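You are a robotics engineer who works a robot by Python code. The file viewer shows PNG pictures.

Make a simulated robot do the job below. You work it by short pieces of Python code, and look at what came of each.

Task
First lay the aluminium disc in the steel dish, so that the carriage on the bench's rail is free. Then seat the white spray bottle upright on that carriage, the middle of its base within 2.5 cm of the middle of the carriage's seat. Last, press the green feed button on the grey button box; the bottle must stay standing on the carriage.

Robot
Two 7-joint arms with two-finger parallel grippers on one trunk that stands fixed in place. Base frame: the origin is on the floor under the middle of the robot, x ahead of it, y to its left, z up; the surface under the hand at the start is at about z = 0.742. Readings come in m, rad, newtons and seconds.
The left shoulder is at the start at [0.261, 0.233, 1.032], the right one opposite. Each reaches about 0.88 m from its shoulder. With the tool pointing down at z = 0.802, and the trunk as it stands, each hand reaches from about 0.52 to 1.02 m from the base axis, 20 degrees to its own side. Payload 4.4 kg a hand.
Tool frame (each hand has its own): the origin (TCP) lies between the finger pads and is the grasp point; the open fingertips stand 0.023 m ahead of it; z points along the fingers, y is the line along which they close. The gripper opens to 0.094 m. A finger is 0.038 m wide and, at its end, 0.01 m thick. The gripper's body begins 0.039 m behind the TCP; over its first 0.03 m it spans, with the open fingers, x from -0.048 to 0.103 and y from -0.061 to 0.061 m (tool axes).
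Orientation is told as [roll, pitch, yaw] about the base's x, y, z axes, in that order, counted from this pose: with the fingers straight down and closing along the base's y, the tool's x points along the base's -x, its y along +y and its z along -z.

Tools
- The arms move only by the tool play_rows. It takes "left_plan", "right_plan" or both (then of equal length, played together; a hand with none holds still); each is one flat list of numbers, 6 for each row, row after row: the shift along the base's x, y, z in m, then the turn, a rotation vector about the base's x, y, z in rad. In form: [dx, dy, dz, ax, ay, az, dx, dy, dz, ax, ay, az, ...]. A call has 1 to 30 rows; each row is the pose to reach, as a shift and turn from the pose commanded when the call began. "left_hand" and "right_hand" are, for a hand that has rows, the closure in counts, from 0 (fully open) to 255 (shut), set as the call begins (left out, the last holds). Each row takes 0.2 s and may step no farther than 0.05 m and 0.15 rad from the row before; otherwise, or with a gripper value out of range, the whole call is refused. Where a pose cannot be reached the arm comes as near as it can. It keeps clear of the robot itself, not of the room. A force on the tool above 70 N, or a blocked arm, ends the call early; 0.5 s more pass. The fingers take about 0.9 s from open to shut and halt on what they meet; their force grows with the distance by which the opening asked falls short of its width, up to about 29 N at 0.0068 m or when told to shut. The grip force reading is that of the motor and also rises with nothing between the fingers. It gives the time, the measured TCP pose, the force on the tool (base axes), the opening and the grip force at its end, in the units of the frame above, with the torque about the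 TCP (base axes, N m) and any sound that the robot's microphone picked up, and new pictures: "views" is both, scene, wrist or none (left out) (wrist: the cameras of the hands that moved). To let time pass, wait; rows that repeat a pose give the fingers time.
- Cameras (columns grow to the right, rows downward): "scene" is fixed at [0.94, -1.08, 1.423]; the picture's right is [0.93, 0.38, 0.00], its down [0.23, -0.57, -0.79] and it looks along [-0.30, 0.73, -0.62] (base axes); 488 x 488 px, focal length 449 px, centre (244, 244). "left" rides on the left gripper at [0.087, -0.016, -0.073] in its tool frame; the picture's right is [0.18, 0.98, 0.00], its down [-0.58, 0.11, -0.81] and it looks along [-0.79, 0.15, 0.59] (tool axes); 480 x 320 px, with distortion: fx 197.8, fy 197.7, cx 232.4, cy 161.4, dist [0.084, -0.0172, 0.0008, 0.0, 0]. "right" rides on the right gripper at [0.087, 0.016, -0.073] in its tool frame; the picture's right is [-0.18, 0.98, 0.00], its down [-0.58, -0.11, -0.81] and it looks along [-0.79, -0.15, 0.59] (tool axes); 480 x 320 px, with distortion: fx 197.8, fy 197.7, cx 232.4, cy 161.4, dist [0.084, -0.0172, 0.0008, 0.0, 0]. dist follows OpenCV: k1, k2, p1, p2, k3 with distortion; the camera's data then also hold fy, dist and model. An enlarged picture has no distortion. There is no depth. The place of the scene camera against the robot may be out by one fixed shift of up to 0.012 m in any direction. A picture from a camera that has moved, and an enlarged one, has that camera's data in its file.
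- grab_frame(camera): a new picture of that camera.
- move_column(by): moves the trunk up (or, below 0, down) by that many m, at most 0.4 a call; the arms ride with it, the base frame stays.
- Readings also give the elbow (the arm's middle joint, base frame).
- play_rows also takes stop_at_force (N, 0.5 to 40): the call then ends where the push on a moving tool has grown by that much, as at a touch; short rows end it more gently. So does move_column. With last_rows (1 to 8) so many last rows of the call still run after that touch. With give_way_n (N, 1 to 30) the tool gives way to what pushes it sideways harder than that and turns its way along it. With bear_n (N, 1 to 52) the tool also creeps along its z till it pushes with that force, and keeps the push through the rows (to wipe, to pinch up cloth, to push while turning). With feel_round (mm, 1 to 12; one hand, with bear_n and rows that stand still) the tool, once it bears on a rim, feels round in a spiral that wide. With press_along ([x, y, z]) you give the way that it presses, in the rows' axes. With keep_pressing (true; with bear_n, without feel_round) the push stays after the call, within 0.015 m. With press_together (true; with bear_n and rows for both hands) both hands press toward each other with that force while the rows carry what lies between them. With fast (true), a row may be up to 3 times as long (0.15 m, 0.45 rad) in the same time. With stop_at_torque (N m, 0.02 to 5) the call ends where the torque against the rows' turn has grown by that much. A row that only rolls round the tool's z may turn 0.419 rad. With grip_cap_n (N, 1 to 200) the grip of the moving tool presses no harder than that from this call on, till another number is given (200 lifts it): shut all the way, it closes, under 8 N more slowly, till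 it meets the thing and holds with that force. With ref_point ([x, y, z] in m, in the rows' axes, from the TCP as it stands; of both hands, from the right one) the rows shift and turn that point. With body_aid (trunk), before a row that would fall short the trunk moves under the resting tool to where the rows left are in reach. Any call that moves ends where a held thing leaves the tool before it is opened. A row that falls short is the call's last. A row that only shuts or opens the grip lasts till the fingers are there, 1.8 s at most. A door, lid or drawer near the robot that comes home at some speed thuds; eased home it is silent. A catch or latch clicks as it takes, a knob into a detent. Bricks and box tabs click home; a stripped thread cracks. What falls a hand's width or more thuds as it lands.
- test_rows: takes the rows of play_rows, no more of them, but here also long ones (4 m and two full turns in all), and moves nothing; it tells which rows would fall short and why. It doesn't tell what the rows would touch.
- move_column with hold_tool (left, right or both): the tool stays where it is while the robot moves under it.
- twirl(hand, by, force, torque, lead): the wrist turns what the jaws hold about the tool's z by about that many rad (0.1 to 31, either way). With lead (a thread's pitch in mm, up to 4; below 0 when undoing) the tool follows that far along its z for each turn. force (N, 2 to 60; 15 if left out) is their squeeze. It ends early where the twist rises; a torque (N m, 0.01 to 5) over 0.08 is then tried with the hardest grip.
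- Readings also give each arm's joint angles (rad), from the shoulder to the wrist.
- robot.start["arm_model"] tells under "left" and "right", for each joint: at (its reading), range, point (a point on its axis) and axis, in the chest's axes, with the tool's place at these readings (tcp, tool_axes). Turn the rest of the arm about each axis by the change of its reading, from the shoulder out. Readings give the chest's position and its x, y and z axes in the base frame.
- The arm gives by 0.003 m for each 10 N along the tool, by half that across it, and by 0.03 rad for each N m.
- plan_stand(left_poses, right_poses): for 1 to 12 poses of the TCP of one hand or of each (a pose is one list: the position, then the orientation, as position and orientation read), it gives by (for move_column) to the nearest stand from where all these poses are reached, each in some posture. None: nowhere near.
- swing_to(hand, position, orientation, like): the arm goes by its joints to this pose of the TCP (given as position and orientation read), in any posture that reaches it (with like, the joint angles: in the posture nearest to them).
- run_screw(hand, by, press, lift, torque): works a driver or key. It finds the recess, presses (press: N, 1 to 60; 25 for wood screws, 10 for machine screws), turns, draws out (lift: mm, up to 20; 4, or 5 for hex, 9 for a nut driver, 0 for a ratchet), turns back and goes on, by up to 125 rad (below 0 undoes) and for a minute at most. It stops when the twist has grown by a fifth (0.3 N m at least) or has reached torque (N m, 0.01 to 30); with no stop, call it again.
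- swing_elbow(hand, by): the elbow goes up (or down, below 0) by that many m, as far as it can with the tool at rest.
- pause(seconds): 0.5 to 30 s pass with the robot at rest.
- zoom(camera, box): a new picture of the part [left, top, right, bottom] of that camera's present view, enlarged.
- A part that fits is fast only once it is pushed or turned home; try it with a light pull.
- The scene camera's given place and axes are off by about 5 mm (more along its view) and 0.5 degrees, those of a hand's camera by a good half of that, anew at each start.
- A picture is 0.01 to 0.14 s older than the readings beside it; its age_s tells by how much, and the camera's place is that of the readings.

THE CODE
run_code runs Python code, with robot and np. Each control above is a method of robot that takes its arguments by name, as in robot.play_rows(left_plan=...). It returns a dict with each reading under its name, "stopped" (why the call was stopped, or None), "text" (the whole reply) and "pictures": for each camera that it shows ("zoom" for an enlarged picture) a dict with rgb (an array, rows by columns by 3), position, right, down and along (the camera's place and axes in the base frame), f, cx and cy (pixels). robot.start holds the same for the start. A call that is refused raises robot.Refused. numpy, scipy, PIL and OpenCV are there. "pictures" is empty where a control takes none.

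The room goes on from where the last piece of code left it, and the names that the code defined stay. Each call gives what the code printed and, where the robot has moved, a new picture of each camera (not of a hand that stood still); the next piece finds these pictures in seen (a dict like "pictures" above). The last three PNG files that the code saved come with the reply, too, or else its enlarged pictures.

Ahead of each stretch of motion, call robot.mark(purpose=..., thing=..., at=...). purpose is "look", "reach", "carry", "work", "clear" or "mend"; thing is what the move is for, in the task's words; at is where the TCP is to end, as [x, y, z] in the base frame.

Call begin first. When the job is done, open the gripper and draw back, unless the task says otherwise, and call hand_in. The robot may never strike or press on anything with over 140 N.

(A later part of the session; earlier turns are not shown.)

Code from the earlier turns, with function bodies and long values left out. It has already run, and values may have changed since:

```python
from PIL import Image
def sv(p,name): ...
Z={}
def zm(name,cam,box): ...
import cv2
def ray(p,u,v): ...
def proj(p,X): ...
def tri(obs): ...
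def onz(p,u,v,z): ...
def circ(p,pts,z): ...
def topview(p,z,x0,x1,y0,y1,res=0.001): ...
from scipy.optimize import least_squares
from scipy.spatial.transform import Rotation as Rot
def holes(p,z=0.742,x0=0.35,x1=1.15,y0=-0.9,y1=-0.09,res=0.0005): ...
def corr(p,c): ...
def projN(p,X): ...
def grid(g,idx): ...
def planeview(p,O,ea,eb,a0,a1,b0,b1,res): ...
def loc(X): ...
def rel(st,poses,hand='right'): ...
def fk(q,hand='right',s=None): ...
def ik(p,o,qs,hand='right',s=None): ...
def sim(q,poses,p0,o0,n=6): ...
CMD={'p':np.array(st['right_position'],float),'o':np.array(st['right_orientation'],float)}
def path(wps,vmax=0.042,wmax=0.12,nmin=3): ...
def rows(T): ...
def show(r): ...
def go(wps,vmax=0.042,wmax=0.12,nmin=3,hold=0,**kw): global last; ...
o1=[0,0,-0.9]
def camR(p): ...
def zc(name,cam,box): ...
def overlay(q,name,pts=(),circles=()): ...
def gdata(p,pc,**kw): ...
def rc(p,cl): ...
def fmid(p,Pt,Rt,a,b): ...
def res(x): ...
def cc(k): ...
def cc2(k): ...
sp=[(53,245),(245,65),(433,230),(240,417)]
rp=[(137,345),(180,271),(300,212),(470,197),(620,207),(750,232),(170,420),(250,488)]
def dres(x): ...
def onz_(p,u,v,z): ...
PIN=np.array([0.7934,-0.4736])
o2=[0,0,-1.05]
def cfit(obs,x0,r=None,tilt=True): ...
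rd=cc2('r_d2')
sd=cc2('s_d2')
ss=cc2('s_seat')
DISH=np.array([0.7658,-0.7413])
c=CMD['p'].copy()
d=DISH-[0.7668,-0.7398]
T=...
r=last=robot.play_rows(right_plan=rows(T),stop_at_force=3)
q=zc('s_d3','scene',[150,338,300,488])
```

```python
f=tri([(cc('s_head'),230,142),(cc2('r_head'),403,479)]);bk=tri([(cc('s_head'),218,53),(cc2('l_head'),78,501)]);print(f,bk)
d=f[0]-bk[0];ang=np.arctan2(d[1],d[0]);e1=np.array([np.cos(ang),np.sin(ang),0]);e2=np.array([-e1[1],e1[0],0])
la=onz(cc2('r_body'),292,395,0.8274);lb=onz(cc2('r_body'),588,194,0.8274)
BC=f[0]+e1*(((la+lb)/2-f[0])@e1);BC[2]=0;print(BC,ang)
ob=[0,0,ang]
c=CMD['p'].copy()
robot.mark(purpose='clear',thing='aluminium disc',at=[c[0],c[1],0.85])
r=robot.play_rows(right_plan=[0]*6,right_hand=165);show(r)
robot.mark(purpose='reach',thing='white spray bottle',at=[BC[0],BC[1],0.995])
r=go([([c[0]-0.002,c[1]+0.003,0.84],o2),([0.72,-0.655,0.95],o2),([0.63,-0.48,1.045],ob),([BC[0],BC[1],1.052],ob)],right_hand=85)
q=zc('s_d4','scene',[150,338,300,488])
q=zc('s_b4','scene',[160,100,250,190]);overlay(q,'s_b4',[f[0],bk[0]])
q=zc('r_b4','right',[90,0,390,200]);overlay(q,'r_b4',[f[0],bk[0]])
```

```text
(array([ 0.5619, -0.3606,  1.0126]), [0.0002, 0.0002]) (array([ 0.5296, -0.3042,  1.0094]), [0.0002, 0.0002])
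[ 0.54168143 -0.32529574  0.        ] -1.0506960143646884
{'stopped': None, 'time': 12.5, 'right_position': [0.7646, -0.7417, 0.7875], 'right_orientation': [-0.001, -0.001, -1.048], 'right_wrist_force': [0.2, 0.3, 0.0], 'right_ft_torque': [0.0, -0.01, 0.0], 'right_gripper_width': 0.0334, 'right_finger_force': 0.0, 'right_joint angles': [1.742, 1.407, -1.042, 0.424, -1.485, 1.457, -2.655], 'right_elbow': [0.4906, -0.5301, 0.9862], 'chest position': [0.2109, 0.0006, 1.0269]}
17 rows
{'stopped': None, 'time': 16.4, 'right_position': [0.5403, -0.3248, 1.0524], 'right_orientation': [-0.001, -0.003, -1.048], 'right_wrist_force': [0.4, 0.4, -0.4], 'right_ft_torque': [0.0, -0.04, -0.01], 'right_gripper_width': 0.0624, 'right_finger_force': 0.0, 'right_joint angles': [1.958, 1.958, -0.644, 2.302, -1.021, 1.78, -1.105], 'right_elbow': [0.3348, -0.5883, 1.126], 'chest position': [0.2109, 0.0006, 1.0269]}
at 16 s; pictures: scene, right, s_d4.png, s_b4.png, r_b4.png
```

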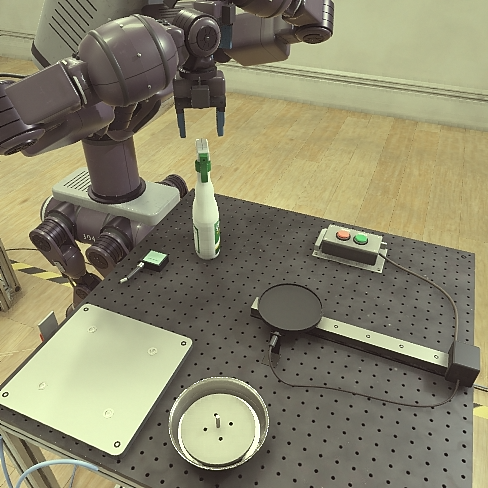

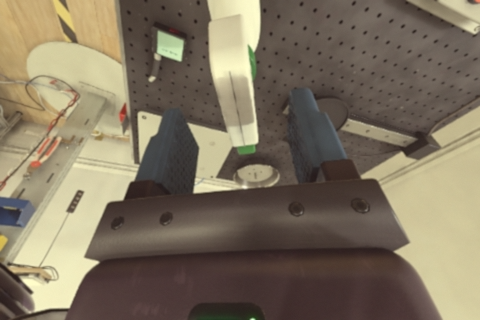

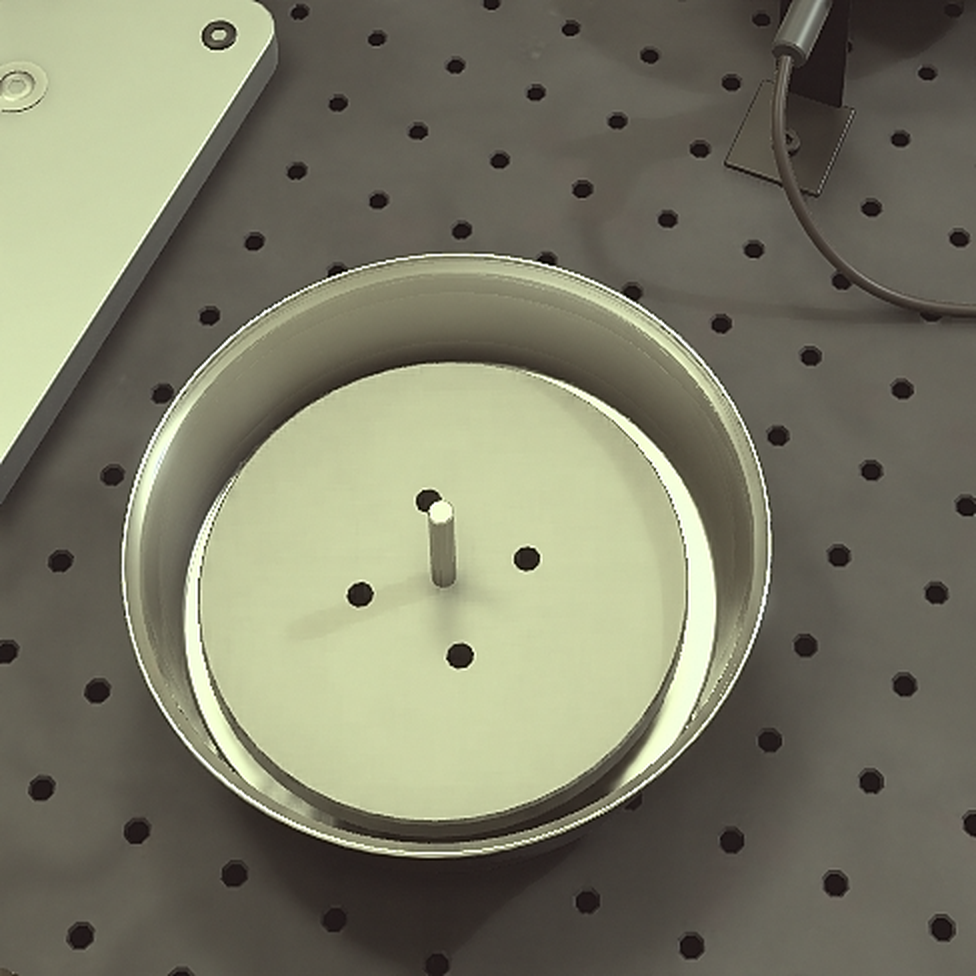

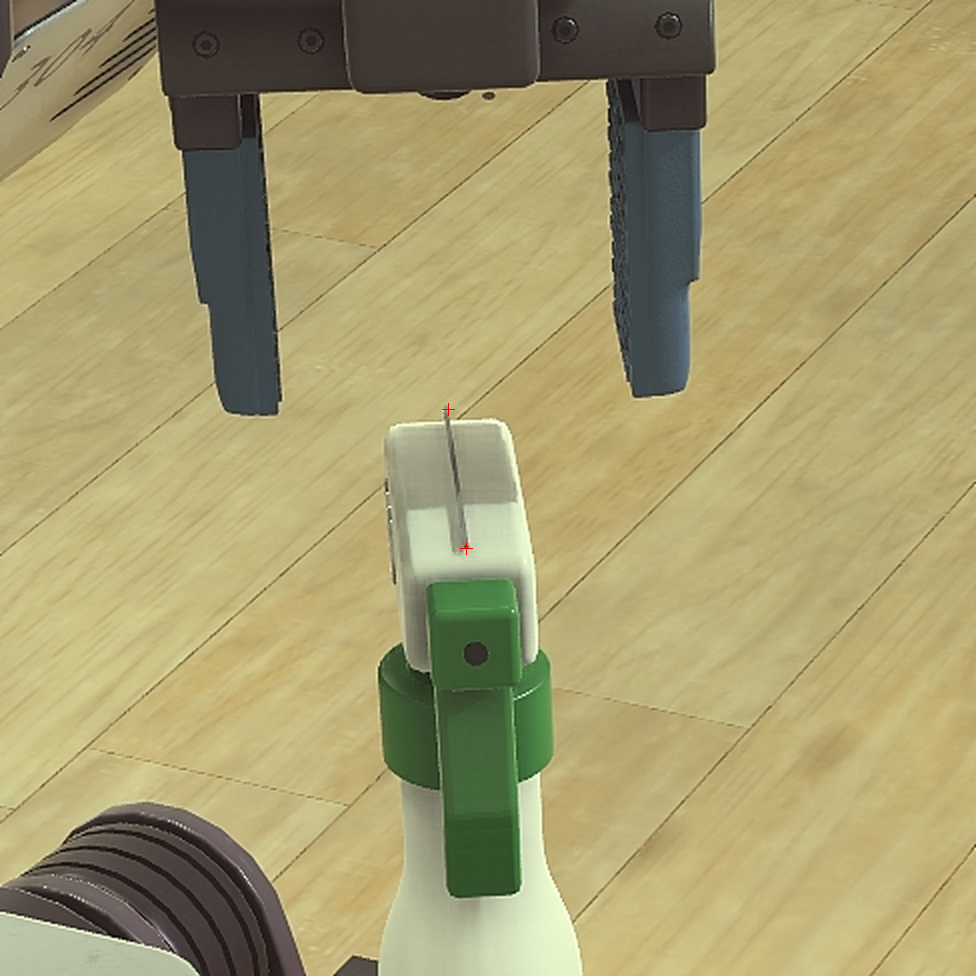

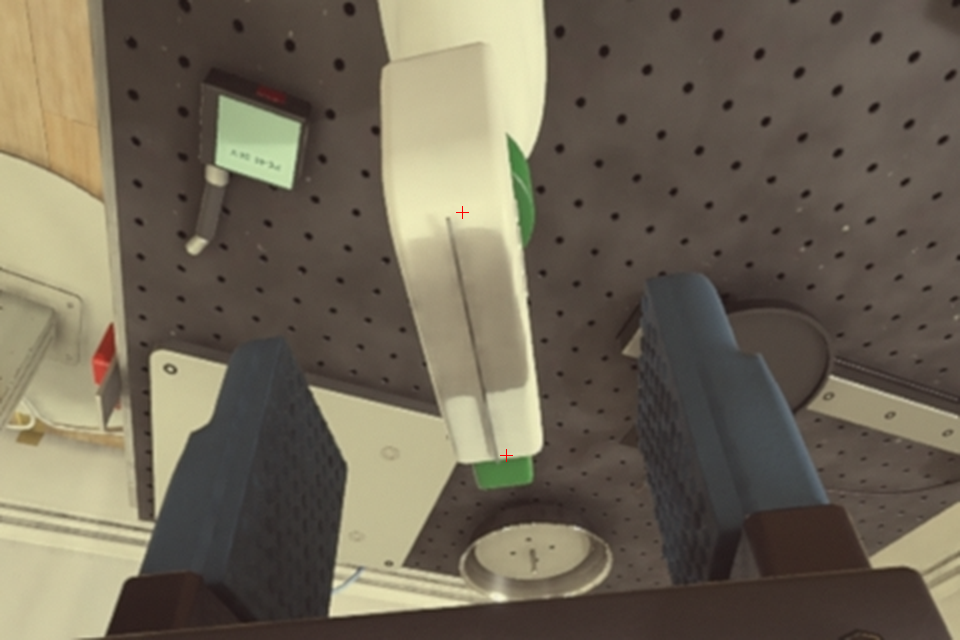

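```python
f2=tri([(cc2('s_b4'),466,548),(cc2('r_b4'),499,461)]);b2=tri([(cc2('s_b4'),447,409),(cc2('r_b4'),448,218)]);print(f2,b2)
a=onz(cc2('r_b4'),499,461,1.013);b=onz(cc2('r_b4'),448,218,1.010);lat=((a+b)/2-BC)@e2;print(lat)
BC2=BC+e2*lat*0.7
off=np.array(last['right_position'])-CMD['p'];print(off)
robot.mark(purpose='reach',thing='white spray bottle',at=[BC2[0],BC2[1],0.995])
r=go([(np.r_[BC2[:2],0.995]-off*0.7,ob)],vmax=0.025)
if not r['stopped']:
    r=last=robot.play_rows(right_plan=[0]*6,right_hand=255);show(r)
q=zc('s_b5','scene',[130,110,290,270])
```

```text
(array([ 0.5617, -0.3623,  1.0133]), [0.001, 0.001]) (array([ 0.5287, -0.3054,  1.0097]), [0.0013, 0.0013])
-0.002320436734294733
[-0.00138143  0.00049574  0.0004    ]
5 rows
{'stopped': None, 'time': 17.8, 'right_position': [0.5408, -0.3258, 0.9964], 'right_orientation': [-0.001, -0.001, -1.048], 'right_wrist_force': [-0.1, -0.2, -0.1], 'right_ft_torque': [-0.01, 0.0, 0.01], 'right_gripper_width': 0.0624, 'right_finger_force': 0.1, 'right_joint angles': [1.857, 2.021, -0.73, 2.382, -1.114, 1.604, -1.145], 'right_elbow': [0.314, -0.5885, 1.1328], 'chest position': [0.2111, 0.0006, 1.0268]}
{'stopped': None, 'time': 18.7, 'right_position': [0.5411, -0.3263, 0.9967], 'right_orientation': [0.002, -0.001, -1.048], 'right_wrist_force': [0.9, 0.1, 0.3], 'right_ft_torque': [-0.05, -0.02, 0.0], 'right_gripper_width': 0.024, 'right_finger_force': 28.8, 'right_joint angles': [1.857, 2.023, -0.73, 2.381, -1.115, 1.604, -1.148], 'right_elbow': [0.314, -0.5885, 1.1328], 'chest position': [0.211, 0.0006, 1.0269]}
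at 19 s; pictures: scene, right, s_b5.png
```

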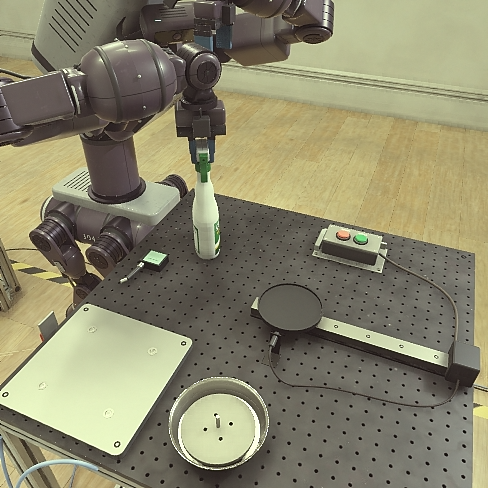

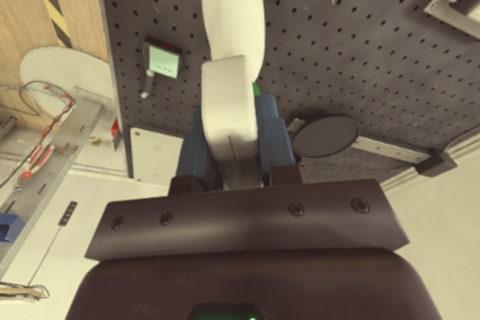

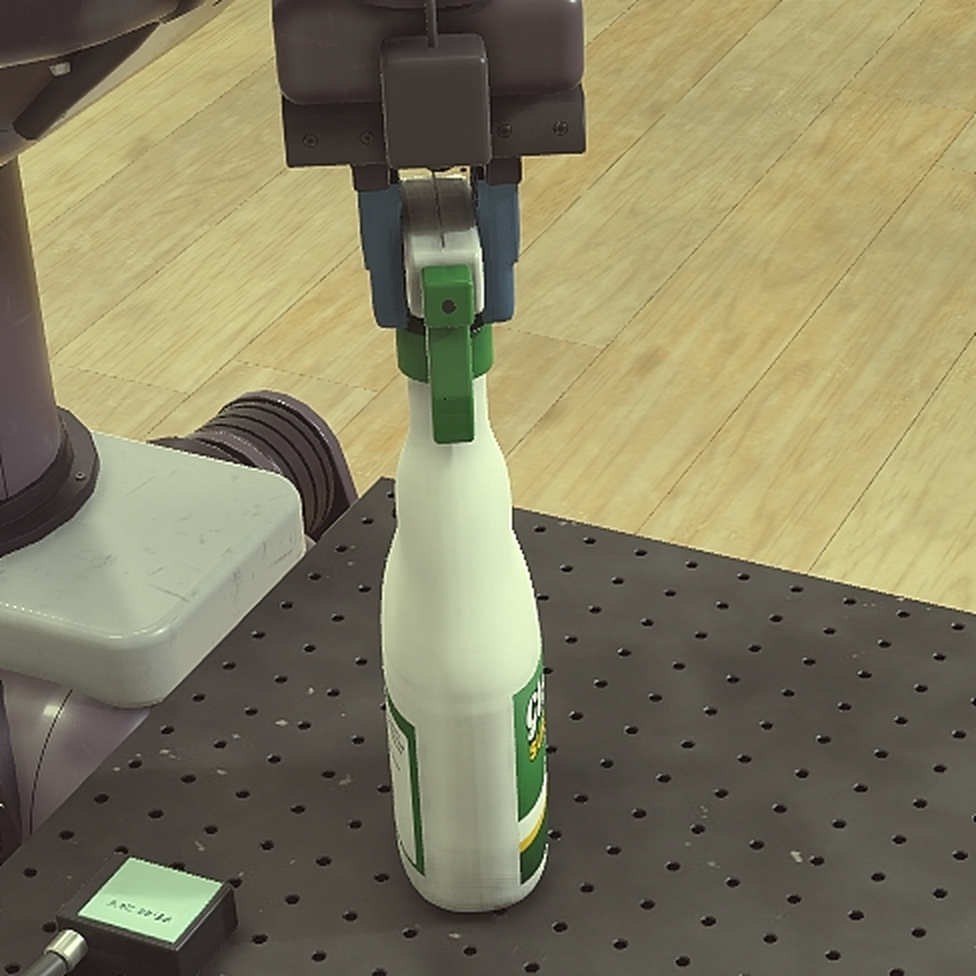

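```python
SEAT=np.array([0.7936,-0.4738]);o3=[0,0,-0.06]
robot.mark(purpose='carry',thing='white spray bottle',at=[*SEAT,1.035])
c=CMD['p'].copy()
r=go([([c[0]+0.002,c[1]-0.001,1.025],ob),([0.60,-0.362,1.066],[0,0,-0.8]),([0.76,-0.455,1.066],[0,0,-0.15]),([*SEAT,1.055],o3)],vmax=0.03,wmax=0.1)
q=zc('s_b6','scene',[220,140,420,340])
P=np.array(last['right_position'])
q=zc('s_b7','scene',[245,250,340,345]);overlay(q,'s_b7',[],[(*SEAT,0.785,0.061)])
q=zc('r_b7','right',[150,0,330,120]);overlay(q,'r_b7',[],[(*SEAT,0.785,0.061)])
```

```text
15 rows
{'stopped': None, 'time': 22.3, 'right_position': [0.7958, -0.4748, 1.0556], 'right_orientation': [0.0, 0.003, -0.059], 'right_wrist_force': [0.7, -0.5, -7.4], 'right_ft_torque': [0.03, -0.03, 0.01], 'right_gripper_width': 0.024, 'right_finger_force': 28.7, 'right_joint angles': [2.14, 1.522, -0.915, 1.274, -1.553, 1.969, -2.798], 'right_elbow': [0.4785, -0.5352, 1.0814], 'chest position': [0.2112, -0.0005, 1.0275]}
at 22 s; pictures: scene, right, s_b6.png, s_b7.png, r_b7.png
```

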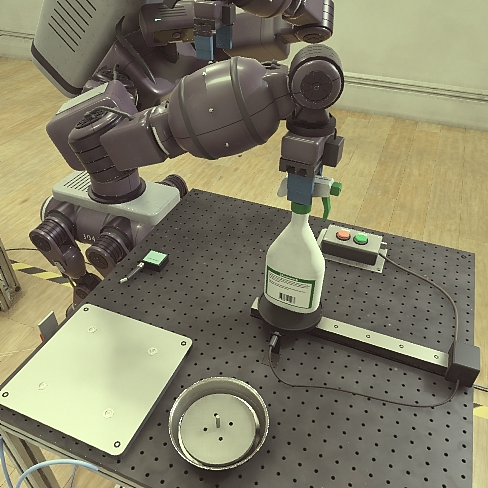

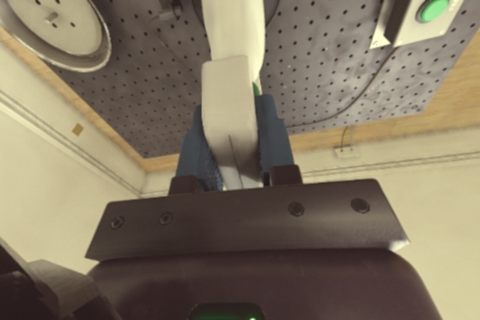

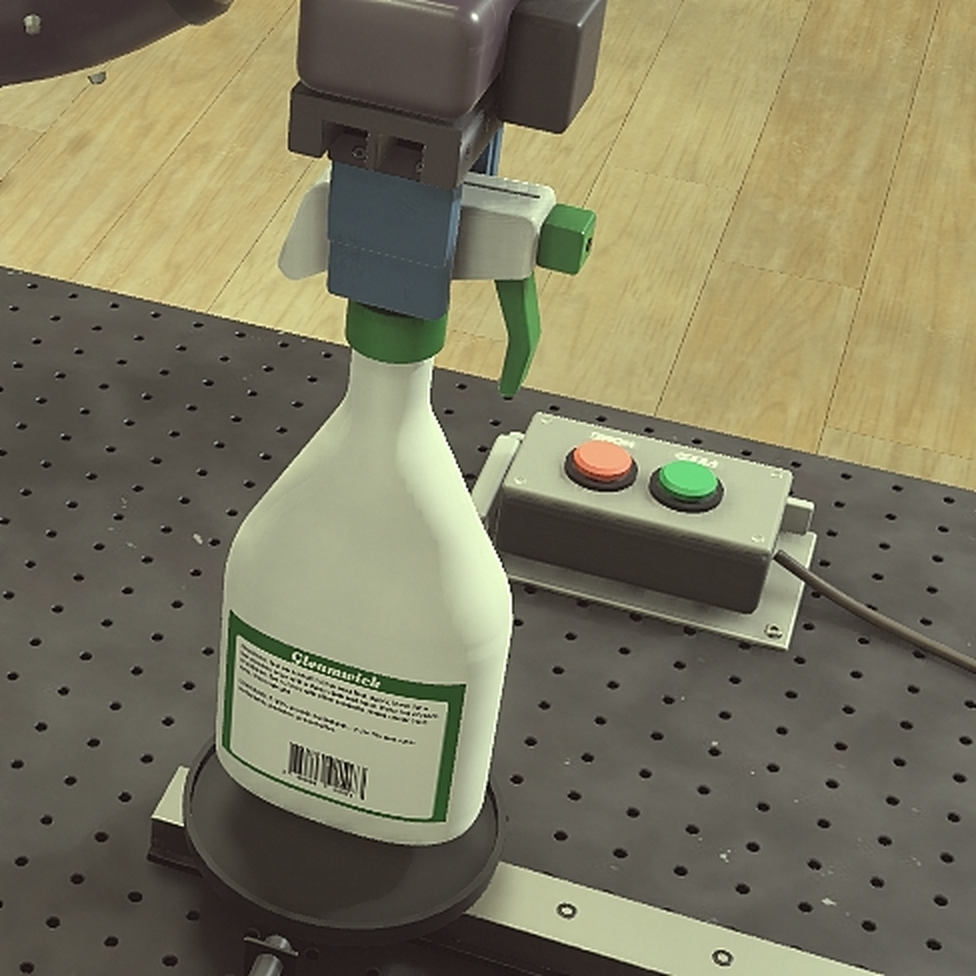

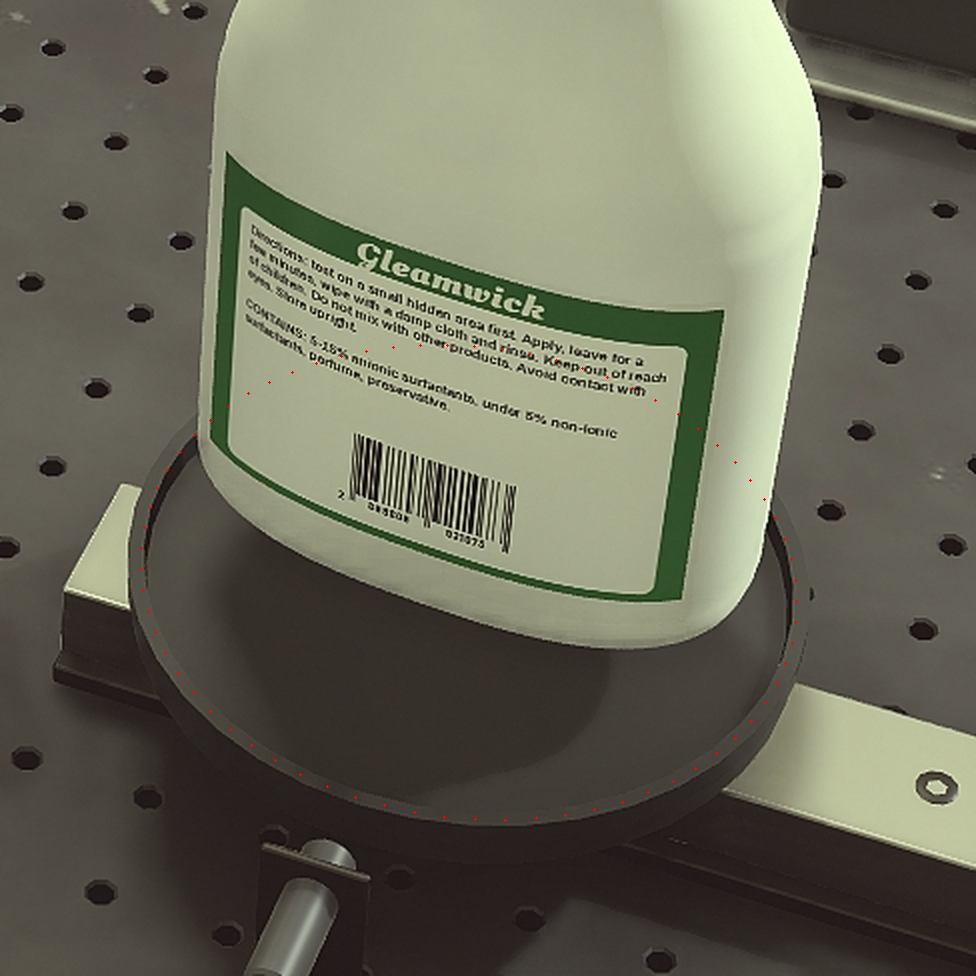

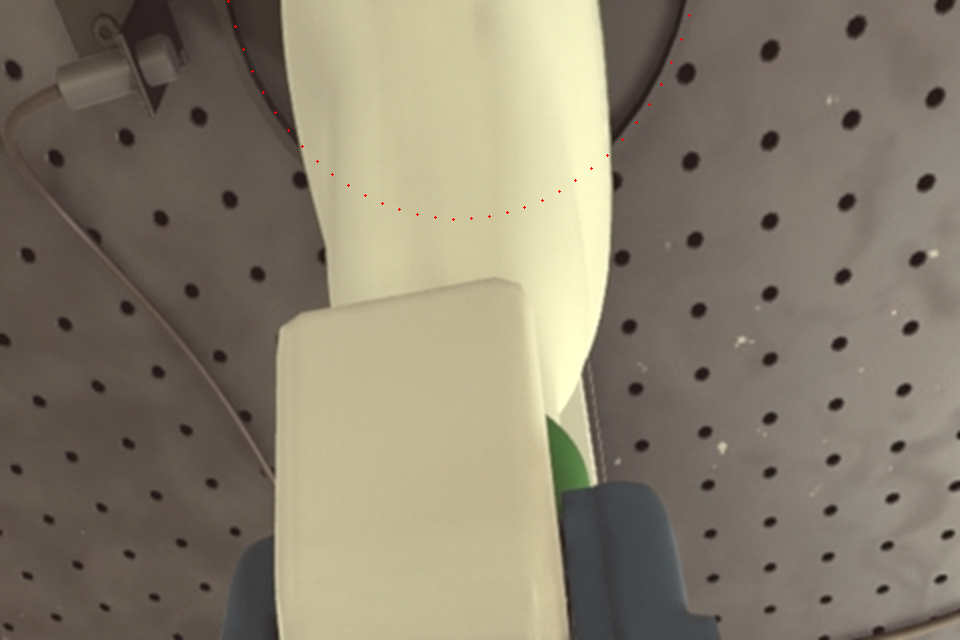

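```python
zb=last['right_position'][2]-0.2547;s7=cc2('s_b7')
cs=[onz(s7,227,151,zb+0.0854),onz(s7,724,309,zb+0.0854),onz(s7,211,441,zb+0.0146),onz(s7,682,599,zb+0.0146)];print(cs)
ey=Rot.from_euler('z',-0.06).apply([0,1,0])
print('centre top',(cs[0]+cs[1])/2+0.02*ey,'centre bottom',(cs[2]+cs[3])/2+0.02*ey,SEAT)
print('green',tri([(cc('s_box'),297,184),(cc('l_box'),222,226)]))
BTN=tri([(cc('s_box'),297,184),(cc('l_box'),222,226)])[0]
q=zc('r_btn','right',[360,0,480,80]);overlay(q,'r_btn',[BTN])
print(robot.test_rows(right_plan=rel(last,[([*SEAT,1.035],o3),([*SEAT,1.09],o3),([0.83,-0.37,1.08],o3),([*BTN[:2],0.9],o3),([*BTN[:2],0.81],o3)]))['text'])
```

```text
[array([ 0.7478, -0.491 ,  0.8863]), array([ 0.838 , -0.4964,  0.8863]), array([ 0.7474, -0.4903,  0.8155]), array([ 0.8379, -0.495 ,  0.8155])]
centre top [ 0.79409928 -0.47373599  0.8863    ] centre bottom [ 0.79384928 -0.47268599  0.8155    ] [ 0.7936 -0.4738]
green (array([ 0.8782, -0.2204,  0.7954]), [0.0003, 0.0003])
every row is in reach
at 22 s; pictures: scene, r_btn.png
```

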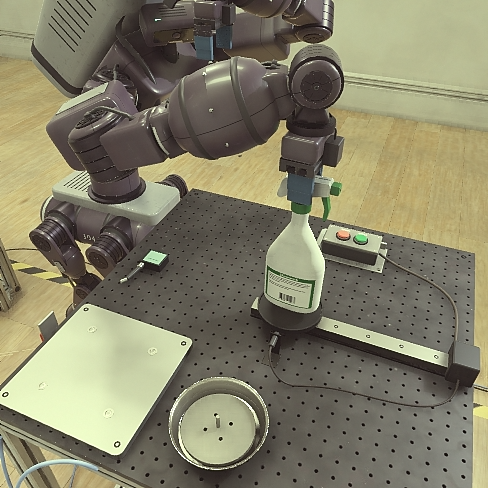

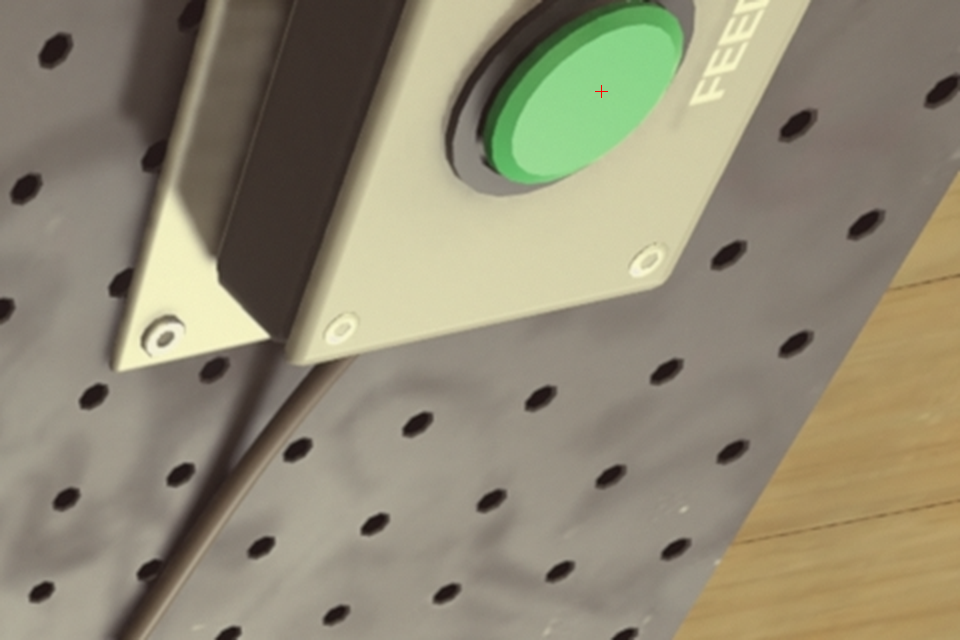

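```python
robot.mark(purpose='carry',thing='white spray bottle',at=[*SEAT,1.035])
c=CMD['p'].copy()
T=np.array([np.r_[c[0]+0.0005,c[1]-0.0005,z,o3] for z in [1.051,1.046,1.042,1.039,1.037,1.035,1.033,1.031,1.029]])
r=last=robot.play_rows(right_plan=rows(T),stop_at_force=7);show(r)
CMD['p']=np.array(r['right_position']);CMD['o']=np.array(o3,float)
q=zc('s_b8','scene',[245,250,340,345])
```

```text
{'stopped': "stopped in row 9 (right hand): the force on the tool changed by as much as was asked; the commanded pose now lies on the row's line, as far along as the tool got", 'time': 24.7, 'right_position': [0.7953, -0.475, 1.0357], 'right_orientation': [0.0, 0.001, -0.059], 'right_wrist_force': [0.0, 0.7, -3.5], 'right_ft_torque': [0.0, -0.14, 0.02], 'right_gripper_width': 0.024, 'right_finger_force': 28.9, 'right_joint angles': [2.094, 1.534, -0.913, 1.304, -1.545, 1.925, -2.787], 'right_elbow': [0.4748, -0.5357, 1.0759], 'chest position': [0.2111, -0.0003, 1.0274]}
at 25 s; pictures: scene, right, s_b8.png
```

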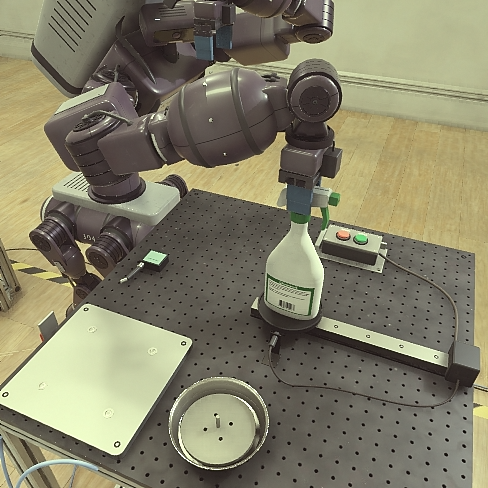

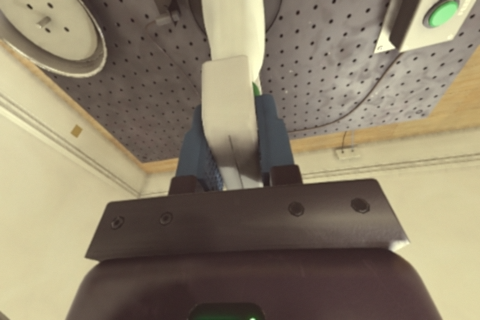

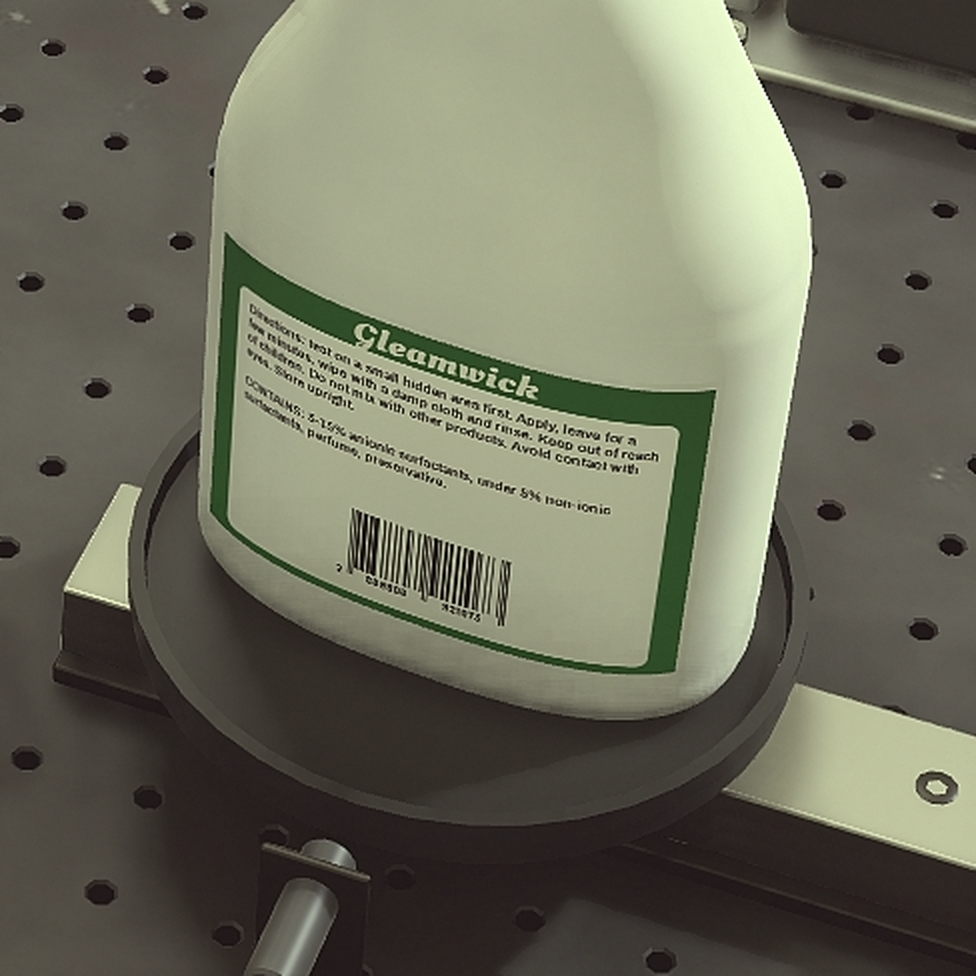

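```python
c=CMD['p'].copy()
robot.mark(purpose='clear',thing='white spray bottle',at=[c[0],c[1],1.092])
r=robot.play_rows(right_plan=[0]*6,right_hand=100);show(r)
r=go([([c[0],c[1],1.092],o3)],vmax=0.03)
o4=[0,0,-0.06];PB=np.array([BTN[0]+0.002,BTN[1]-0.0005])
wp=[([0.83,-0.37,1.085],o4),([0.872,-0.245,0.97],o4),([*PB,0.835],o4)]
T=path(wp);q=np.array(last['right_joint angles']);HP=np.array([[x,-0.474,z] for x in(0.745,0.79,0.855) for z in(0.95,1.0,1.05)]);mn=[]
for t in T:
    q,e=ik(t[:3],t[3:],q,s=last);pts=fk(q,s=last)[2]
    L=np.linspace(pts[3],pts[5],20);mn.append(np.linalg.norm(L[:,None]-HP,axis=2).min())
print(np.round(mn,3))
if r and not r['stopped'] and min(mn)>0.11:
    robot.mark(purpose='reach',thing='green feed button',at=[*PB,0.835])
    r=go(wp,right_hand=255)
    q=zc('s_b9','scene',[230,170,410,350])
    q=zc('r_btn2','right',[150,40,330,160]);overlay(q,'r_btn2',[BTN])
```

```text
{'stopped': None, 'time': 26.1, 'right_position': [0.7954, -0.4748, 1.0353], 'right_orientation': [0.0, 0.004, -0.059], 'right_wrist_force': [0.1, 0.7, -0.1], 'right_ft_torque': [-0.02, 0.0, 0.0], 'right_gripper_width': 0.0567, 'right_finger_force': 0.0, 'right_joint angles': [2.094, 1.532, -0.913, 1.3, -1.543, 1.927, -2.789], 'right_elbow': [0.4765, -0.5372, 1.0777], 'chest position': [0.2109, -0.0001, 1.0275]}
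5 rows
{'stopped': None, 'time': 28.3, 'right_position': [0.794, -0.473, 1.0926], 'right_orientation': [0.0, 0.004, -0.059], 'right_wrist_force': [0.0, -0.8, 0.2], 'right_ft_torque': [0.0, 0.01, 0.01], 'right_gripper_width': 0.0567, 'right_finger_force': 0.0, 'right_joint angles': [2.334, 1.518, -1.096, 1.211, -1.51, 1.99, -2.822], 'right_elbow': [0.481, -0.5277, 1.1125], 'chest position': [0.2109, -0.0006, 1.0291]}
[0.164 0.159 0.154 0.151 0.146 0.14  0.136 0.133 0.131 0.133 0.136 0.136
 0.136]
13 rows
{'stopped': None, 'time': 32.0, 'right_position': [0.8798, -0.2213, 0.8345], 'right_orientation': [0.002, 0.004, -0.059], 'right_wrist_force': [-0.4, -0.4, 0.0], 'right_ft_torque': [-0.02, 0.0, 0.0], 'right_gripper_width': 0.0001, 'right_finger_force': 21.5, 'right_joint angles': [2.131, 1.059, -1.319, 1.251, -1.56, 1.508, -2.407], 'right_elbow': [0.5901, -0.4103, 1.0165], 'chest position': [0.2099, 0.0011, 1.0296]}
at 32 s; pictures: scene, right, s_b9.png, r_btn2.png
```

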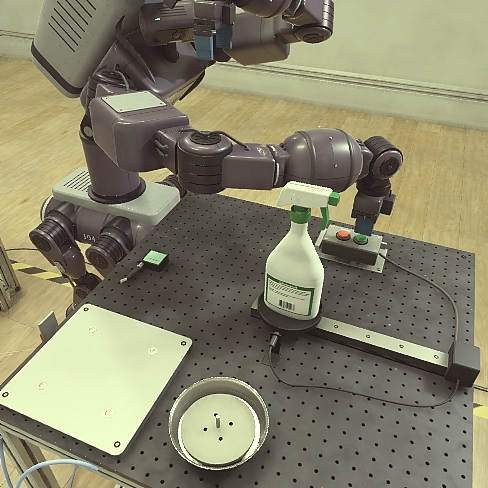

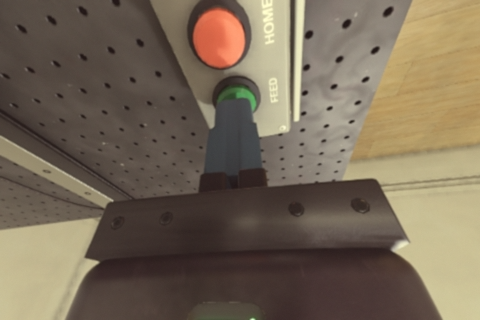

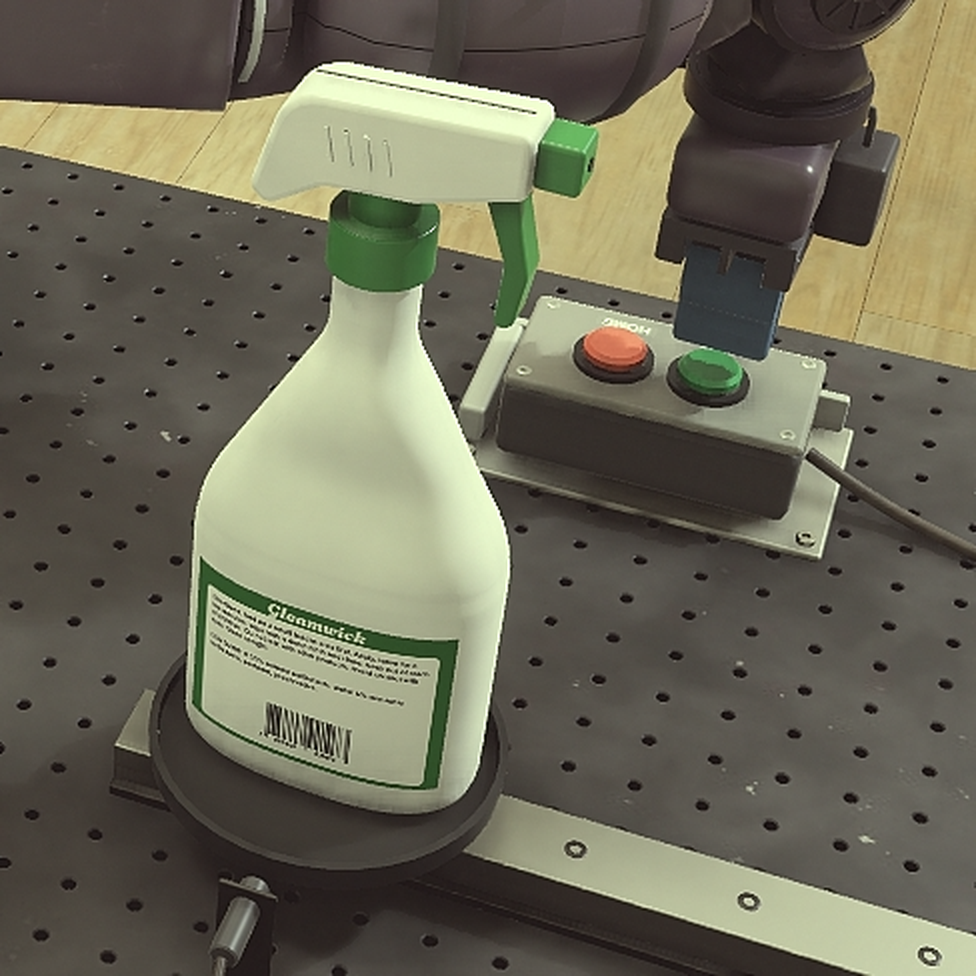

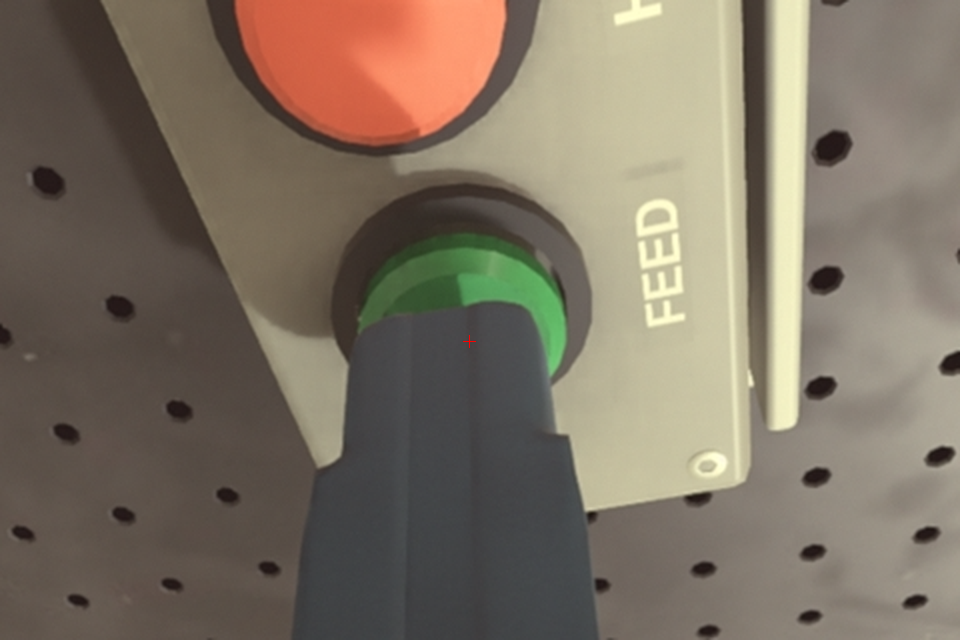

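```python
c=CMD['p'].copy()
robot.mark(purpose='work',thing='green feed button',at=[c[0],c[1],0.814])
zs=[0.830,0.825,0.821,0.818,0.816,0.814,0.812,0.810,0.808, 0.818,0.838,0.858]
T=np.array([np.r_[c[0],c[1],z,o4] for z in zs])
r=last=robot.play_rows(right_plan=rows(T),stop_at_force=12,last_rows=3);print(r['text'])
CMD['p']=np.array(r['right_position']);CMD['o']=np.array(o4,float)
```

```text
time: 35.3
left_position: [0.4535, -0.0734, 1.1325]
left_orientation: [0.0, 0.001, -0.001]
left_wrist_force: [0.4, 0.4, 0.5]
left_ft_torque: [0.03, 0.0, 0.0]
left_gripper_width: 0.094
left_finger_force: 0.0
left_joint angles: [2.576, 0.524, -0.813, 1.991, -1.061, 1.97, -0.935]
left_elbow: [0.6206, 0.1978, 1.1444]
right_position: [0.879, -0.22, 0.8539]
right_orientation: [0.003, 0.003, -0.058]
right_wrist_force: [-0.2, -0.4, 0.1]
right_ft_torque: [0.0, -0.01, 0.0]
right_gripper_width: 0.0001
right_finger_force: 21.1
right_joint angles: [2.152, 1.068, -1.304, 1.258, -1.553, 1.543, -2.403]
right_elbow: [0.5902, -0.4095, 1.0237]
right joints allow a turn about the tool's z of: [5.411, -0.524]
a touch in row 10; it went on from row 11
trunk travel left (down, up): [-0.039, 0.349]
chest position: [0.21, 0.0011, 1.0295]
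chest axes: [[0.7203, 0.0, -0.6937], [0.0, 1.0, 0.0], [0.6937, 0.0, 0.7203]]
heard: click
at 35 s; pictures: scene, right
```

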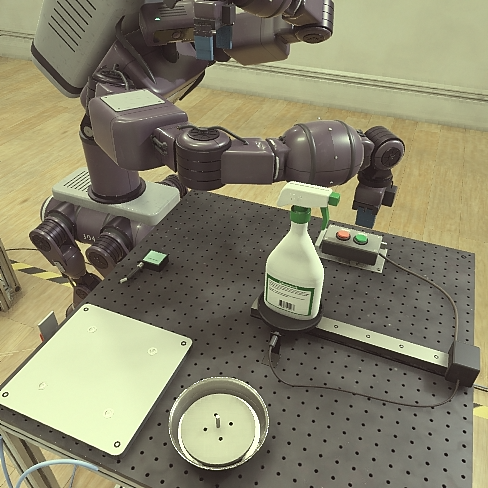

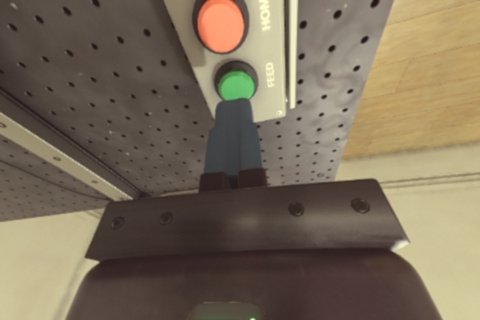

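```python
r=robot.pause(seconds=2.5);print([l for l in r['text'].split('\n') if 'heard' in l or 'time' in l])
q=zc('s_f1','scene',[228,160,488,420])
```

```text
['time: 37.8']
at 38 s; pictures: scene, s_f1.png
```

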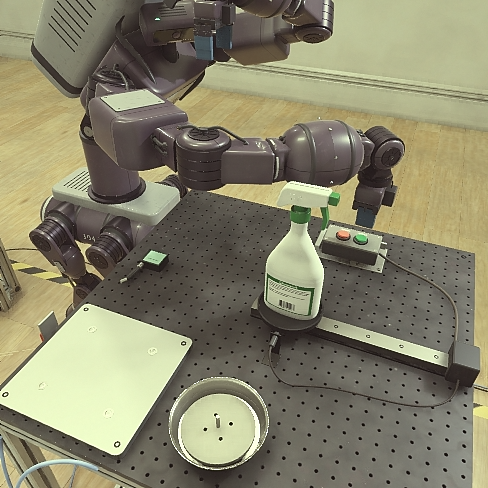

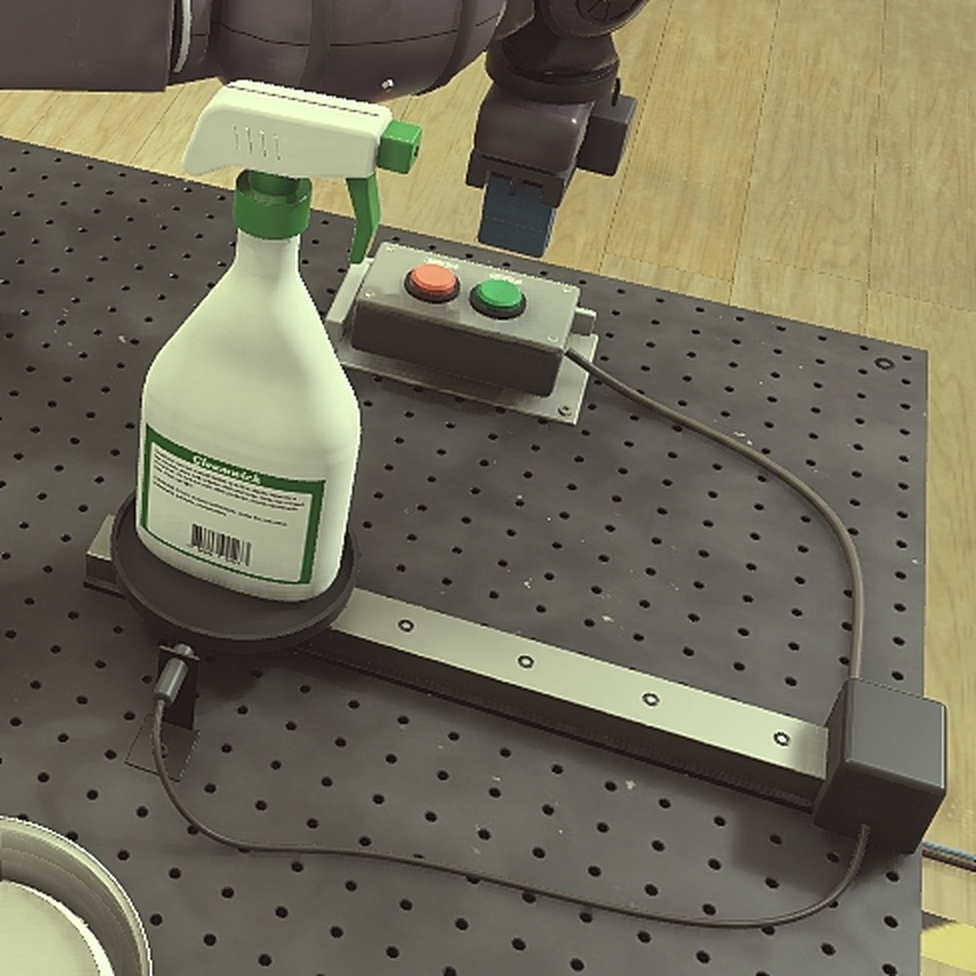

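```python
r=robot.pause(seconds=4);print([l for l in r['text'].split('\n') if 'heard' in l or 'time' in l])
zc('s_f2','scene',[245,250,340,345]);zc('s_f3','scene',[300,200,400,300]);zc('s_f4','scene',[110,235,180,305])
zc('r_f','right',[170,0,320,100])
print(cv2.phaseCorrelate(Z['s_b8']['rgb'].mean(2)[100:320,110:350],Z['s_f2']['rgb'].mean(2)[100:320,110:350]))
Image.fromarray(np.vstack([np.hstack([Z['s_b8']['rgb'],Z['s_f2']['rgb']]),np.hstack([Z['s_box']['rgb'],Z['s_f3']['rgb']])])).save('cmp.png')
```

```text
['time: 41.8']
((-0.0240347949294204, 0.347154247314279), 1.0155388544678174)
at 42 s; pictures: scene, s_f4.png, r_f.png, cmp.png
```

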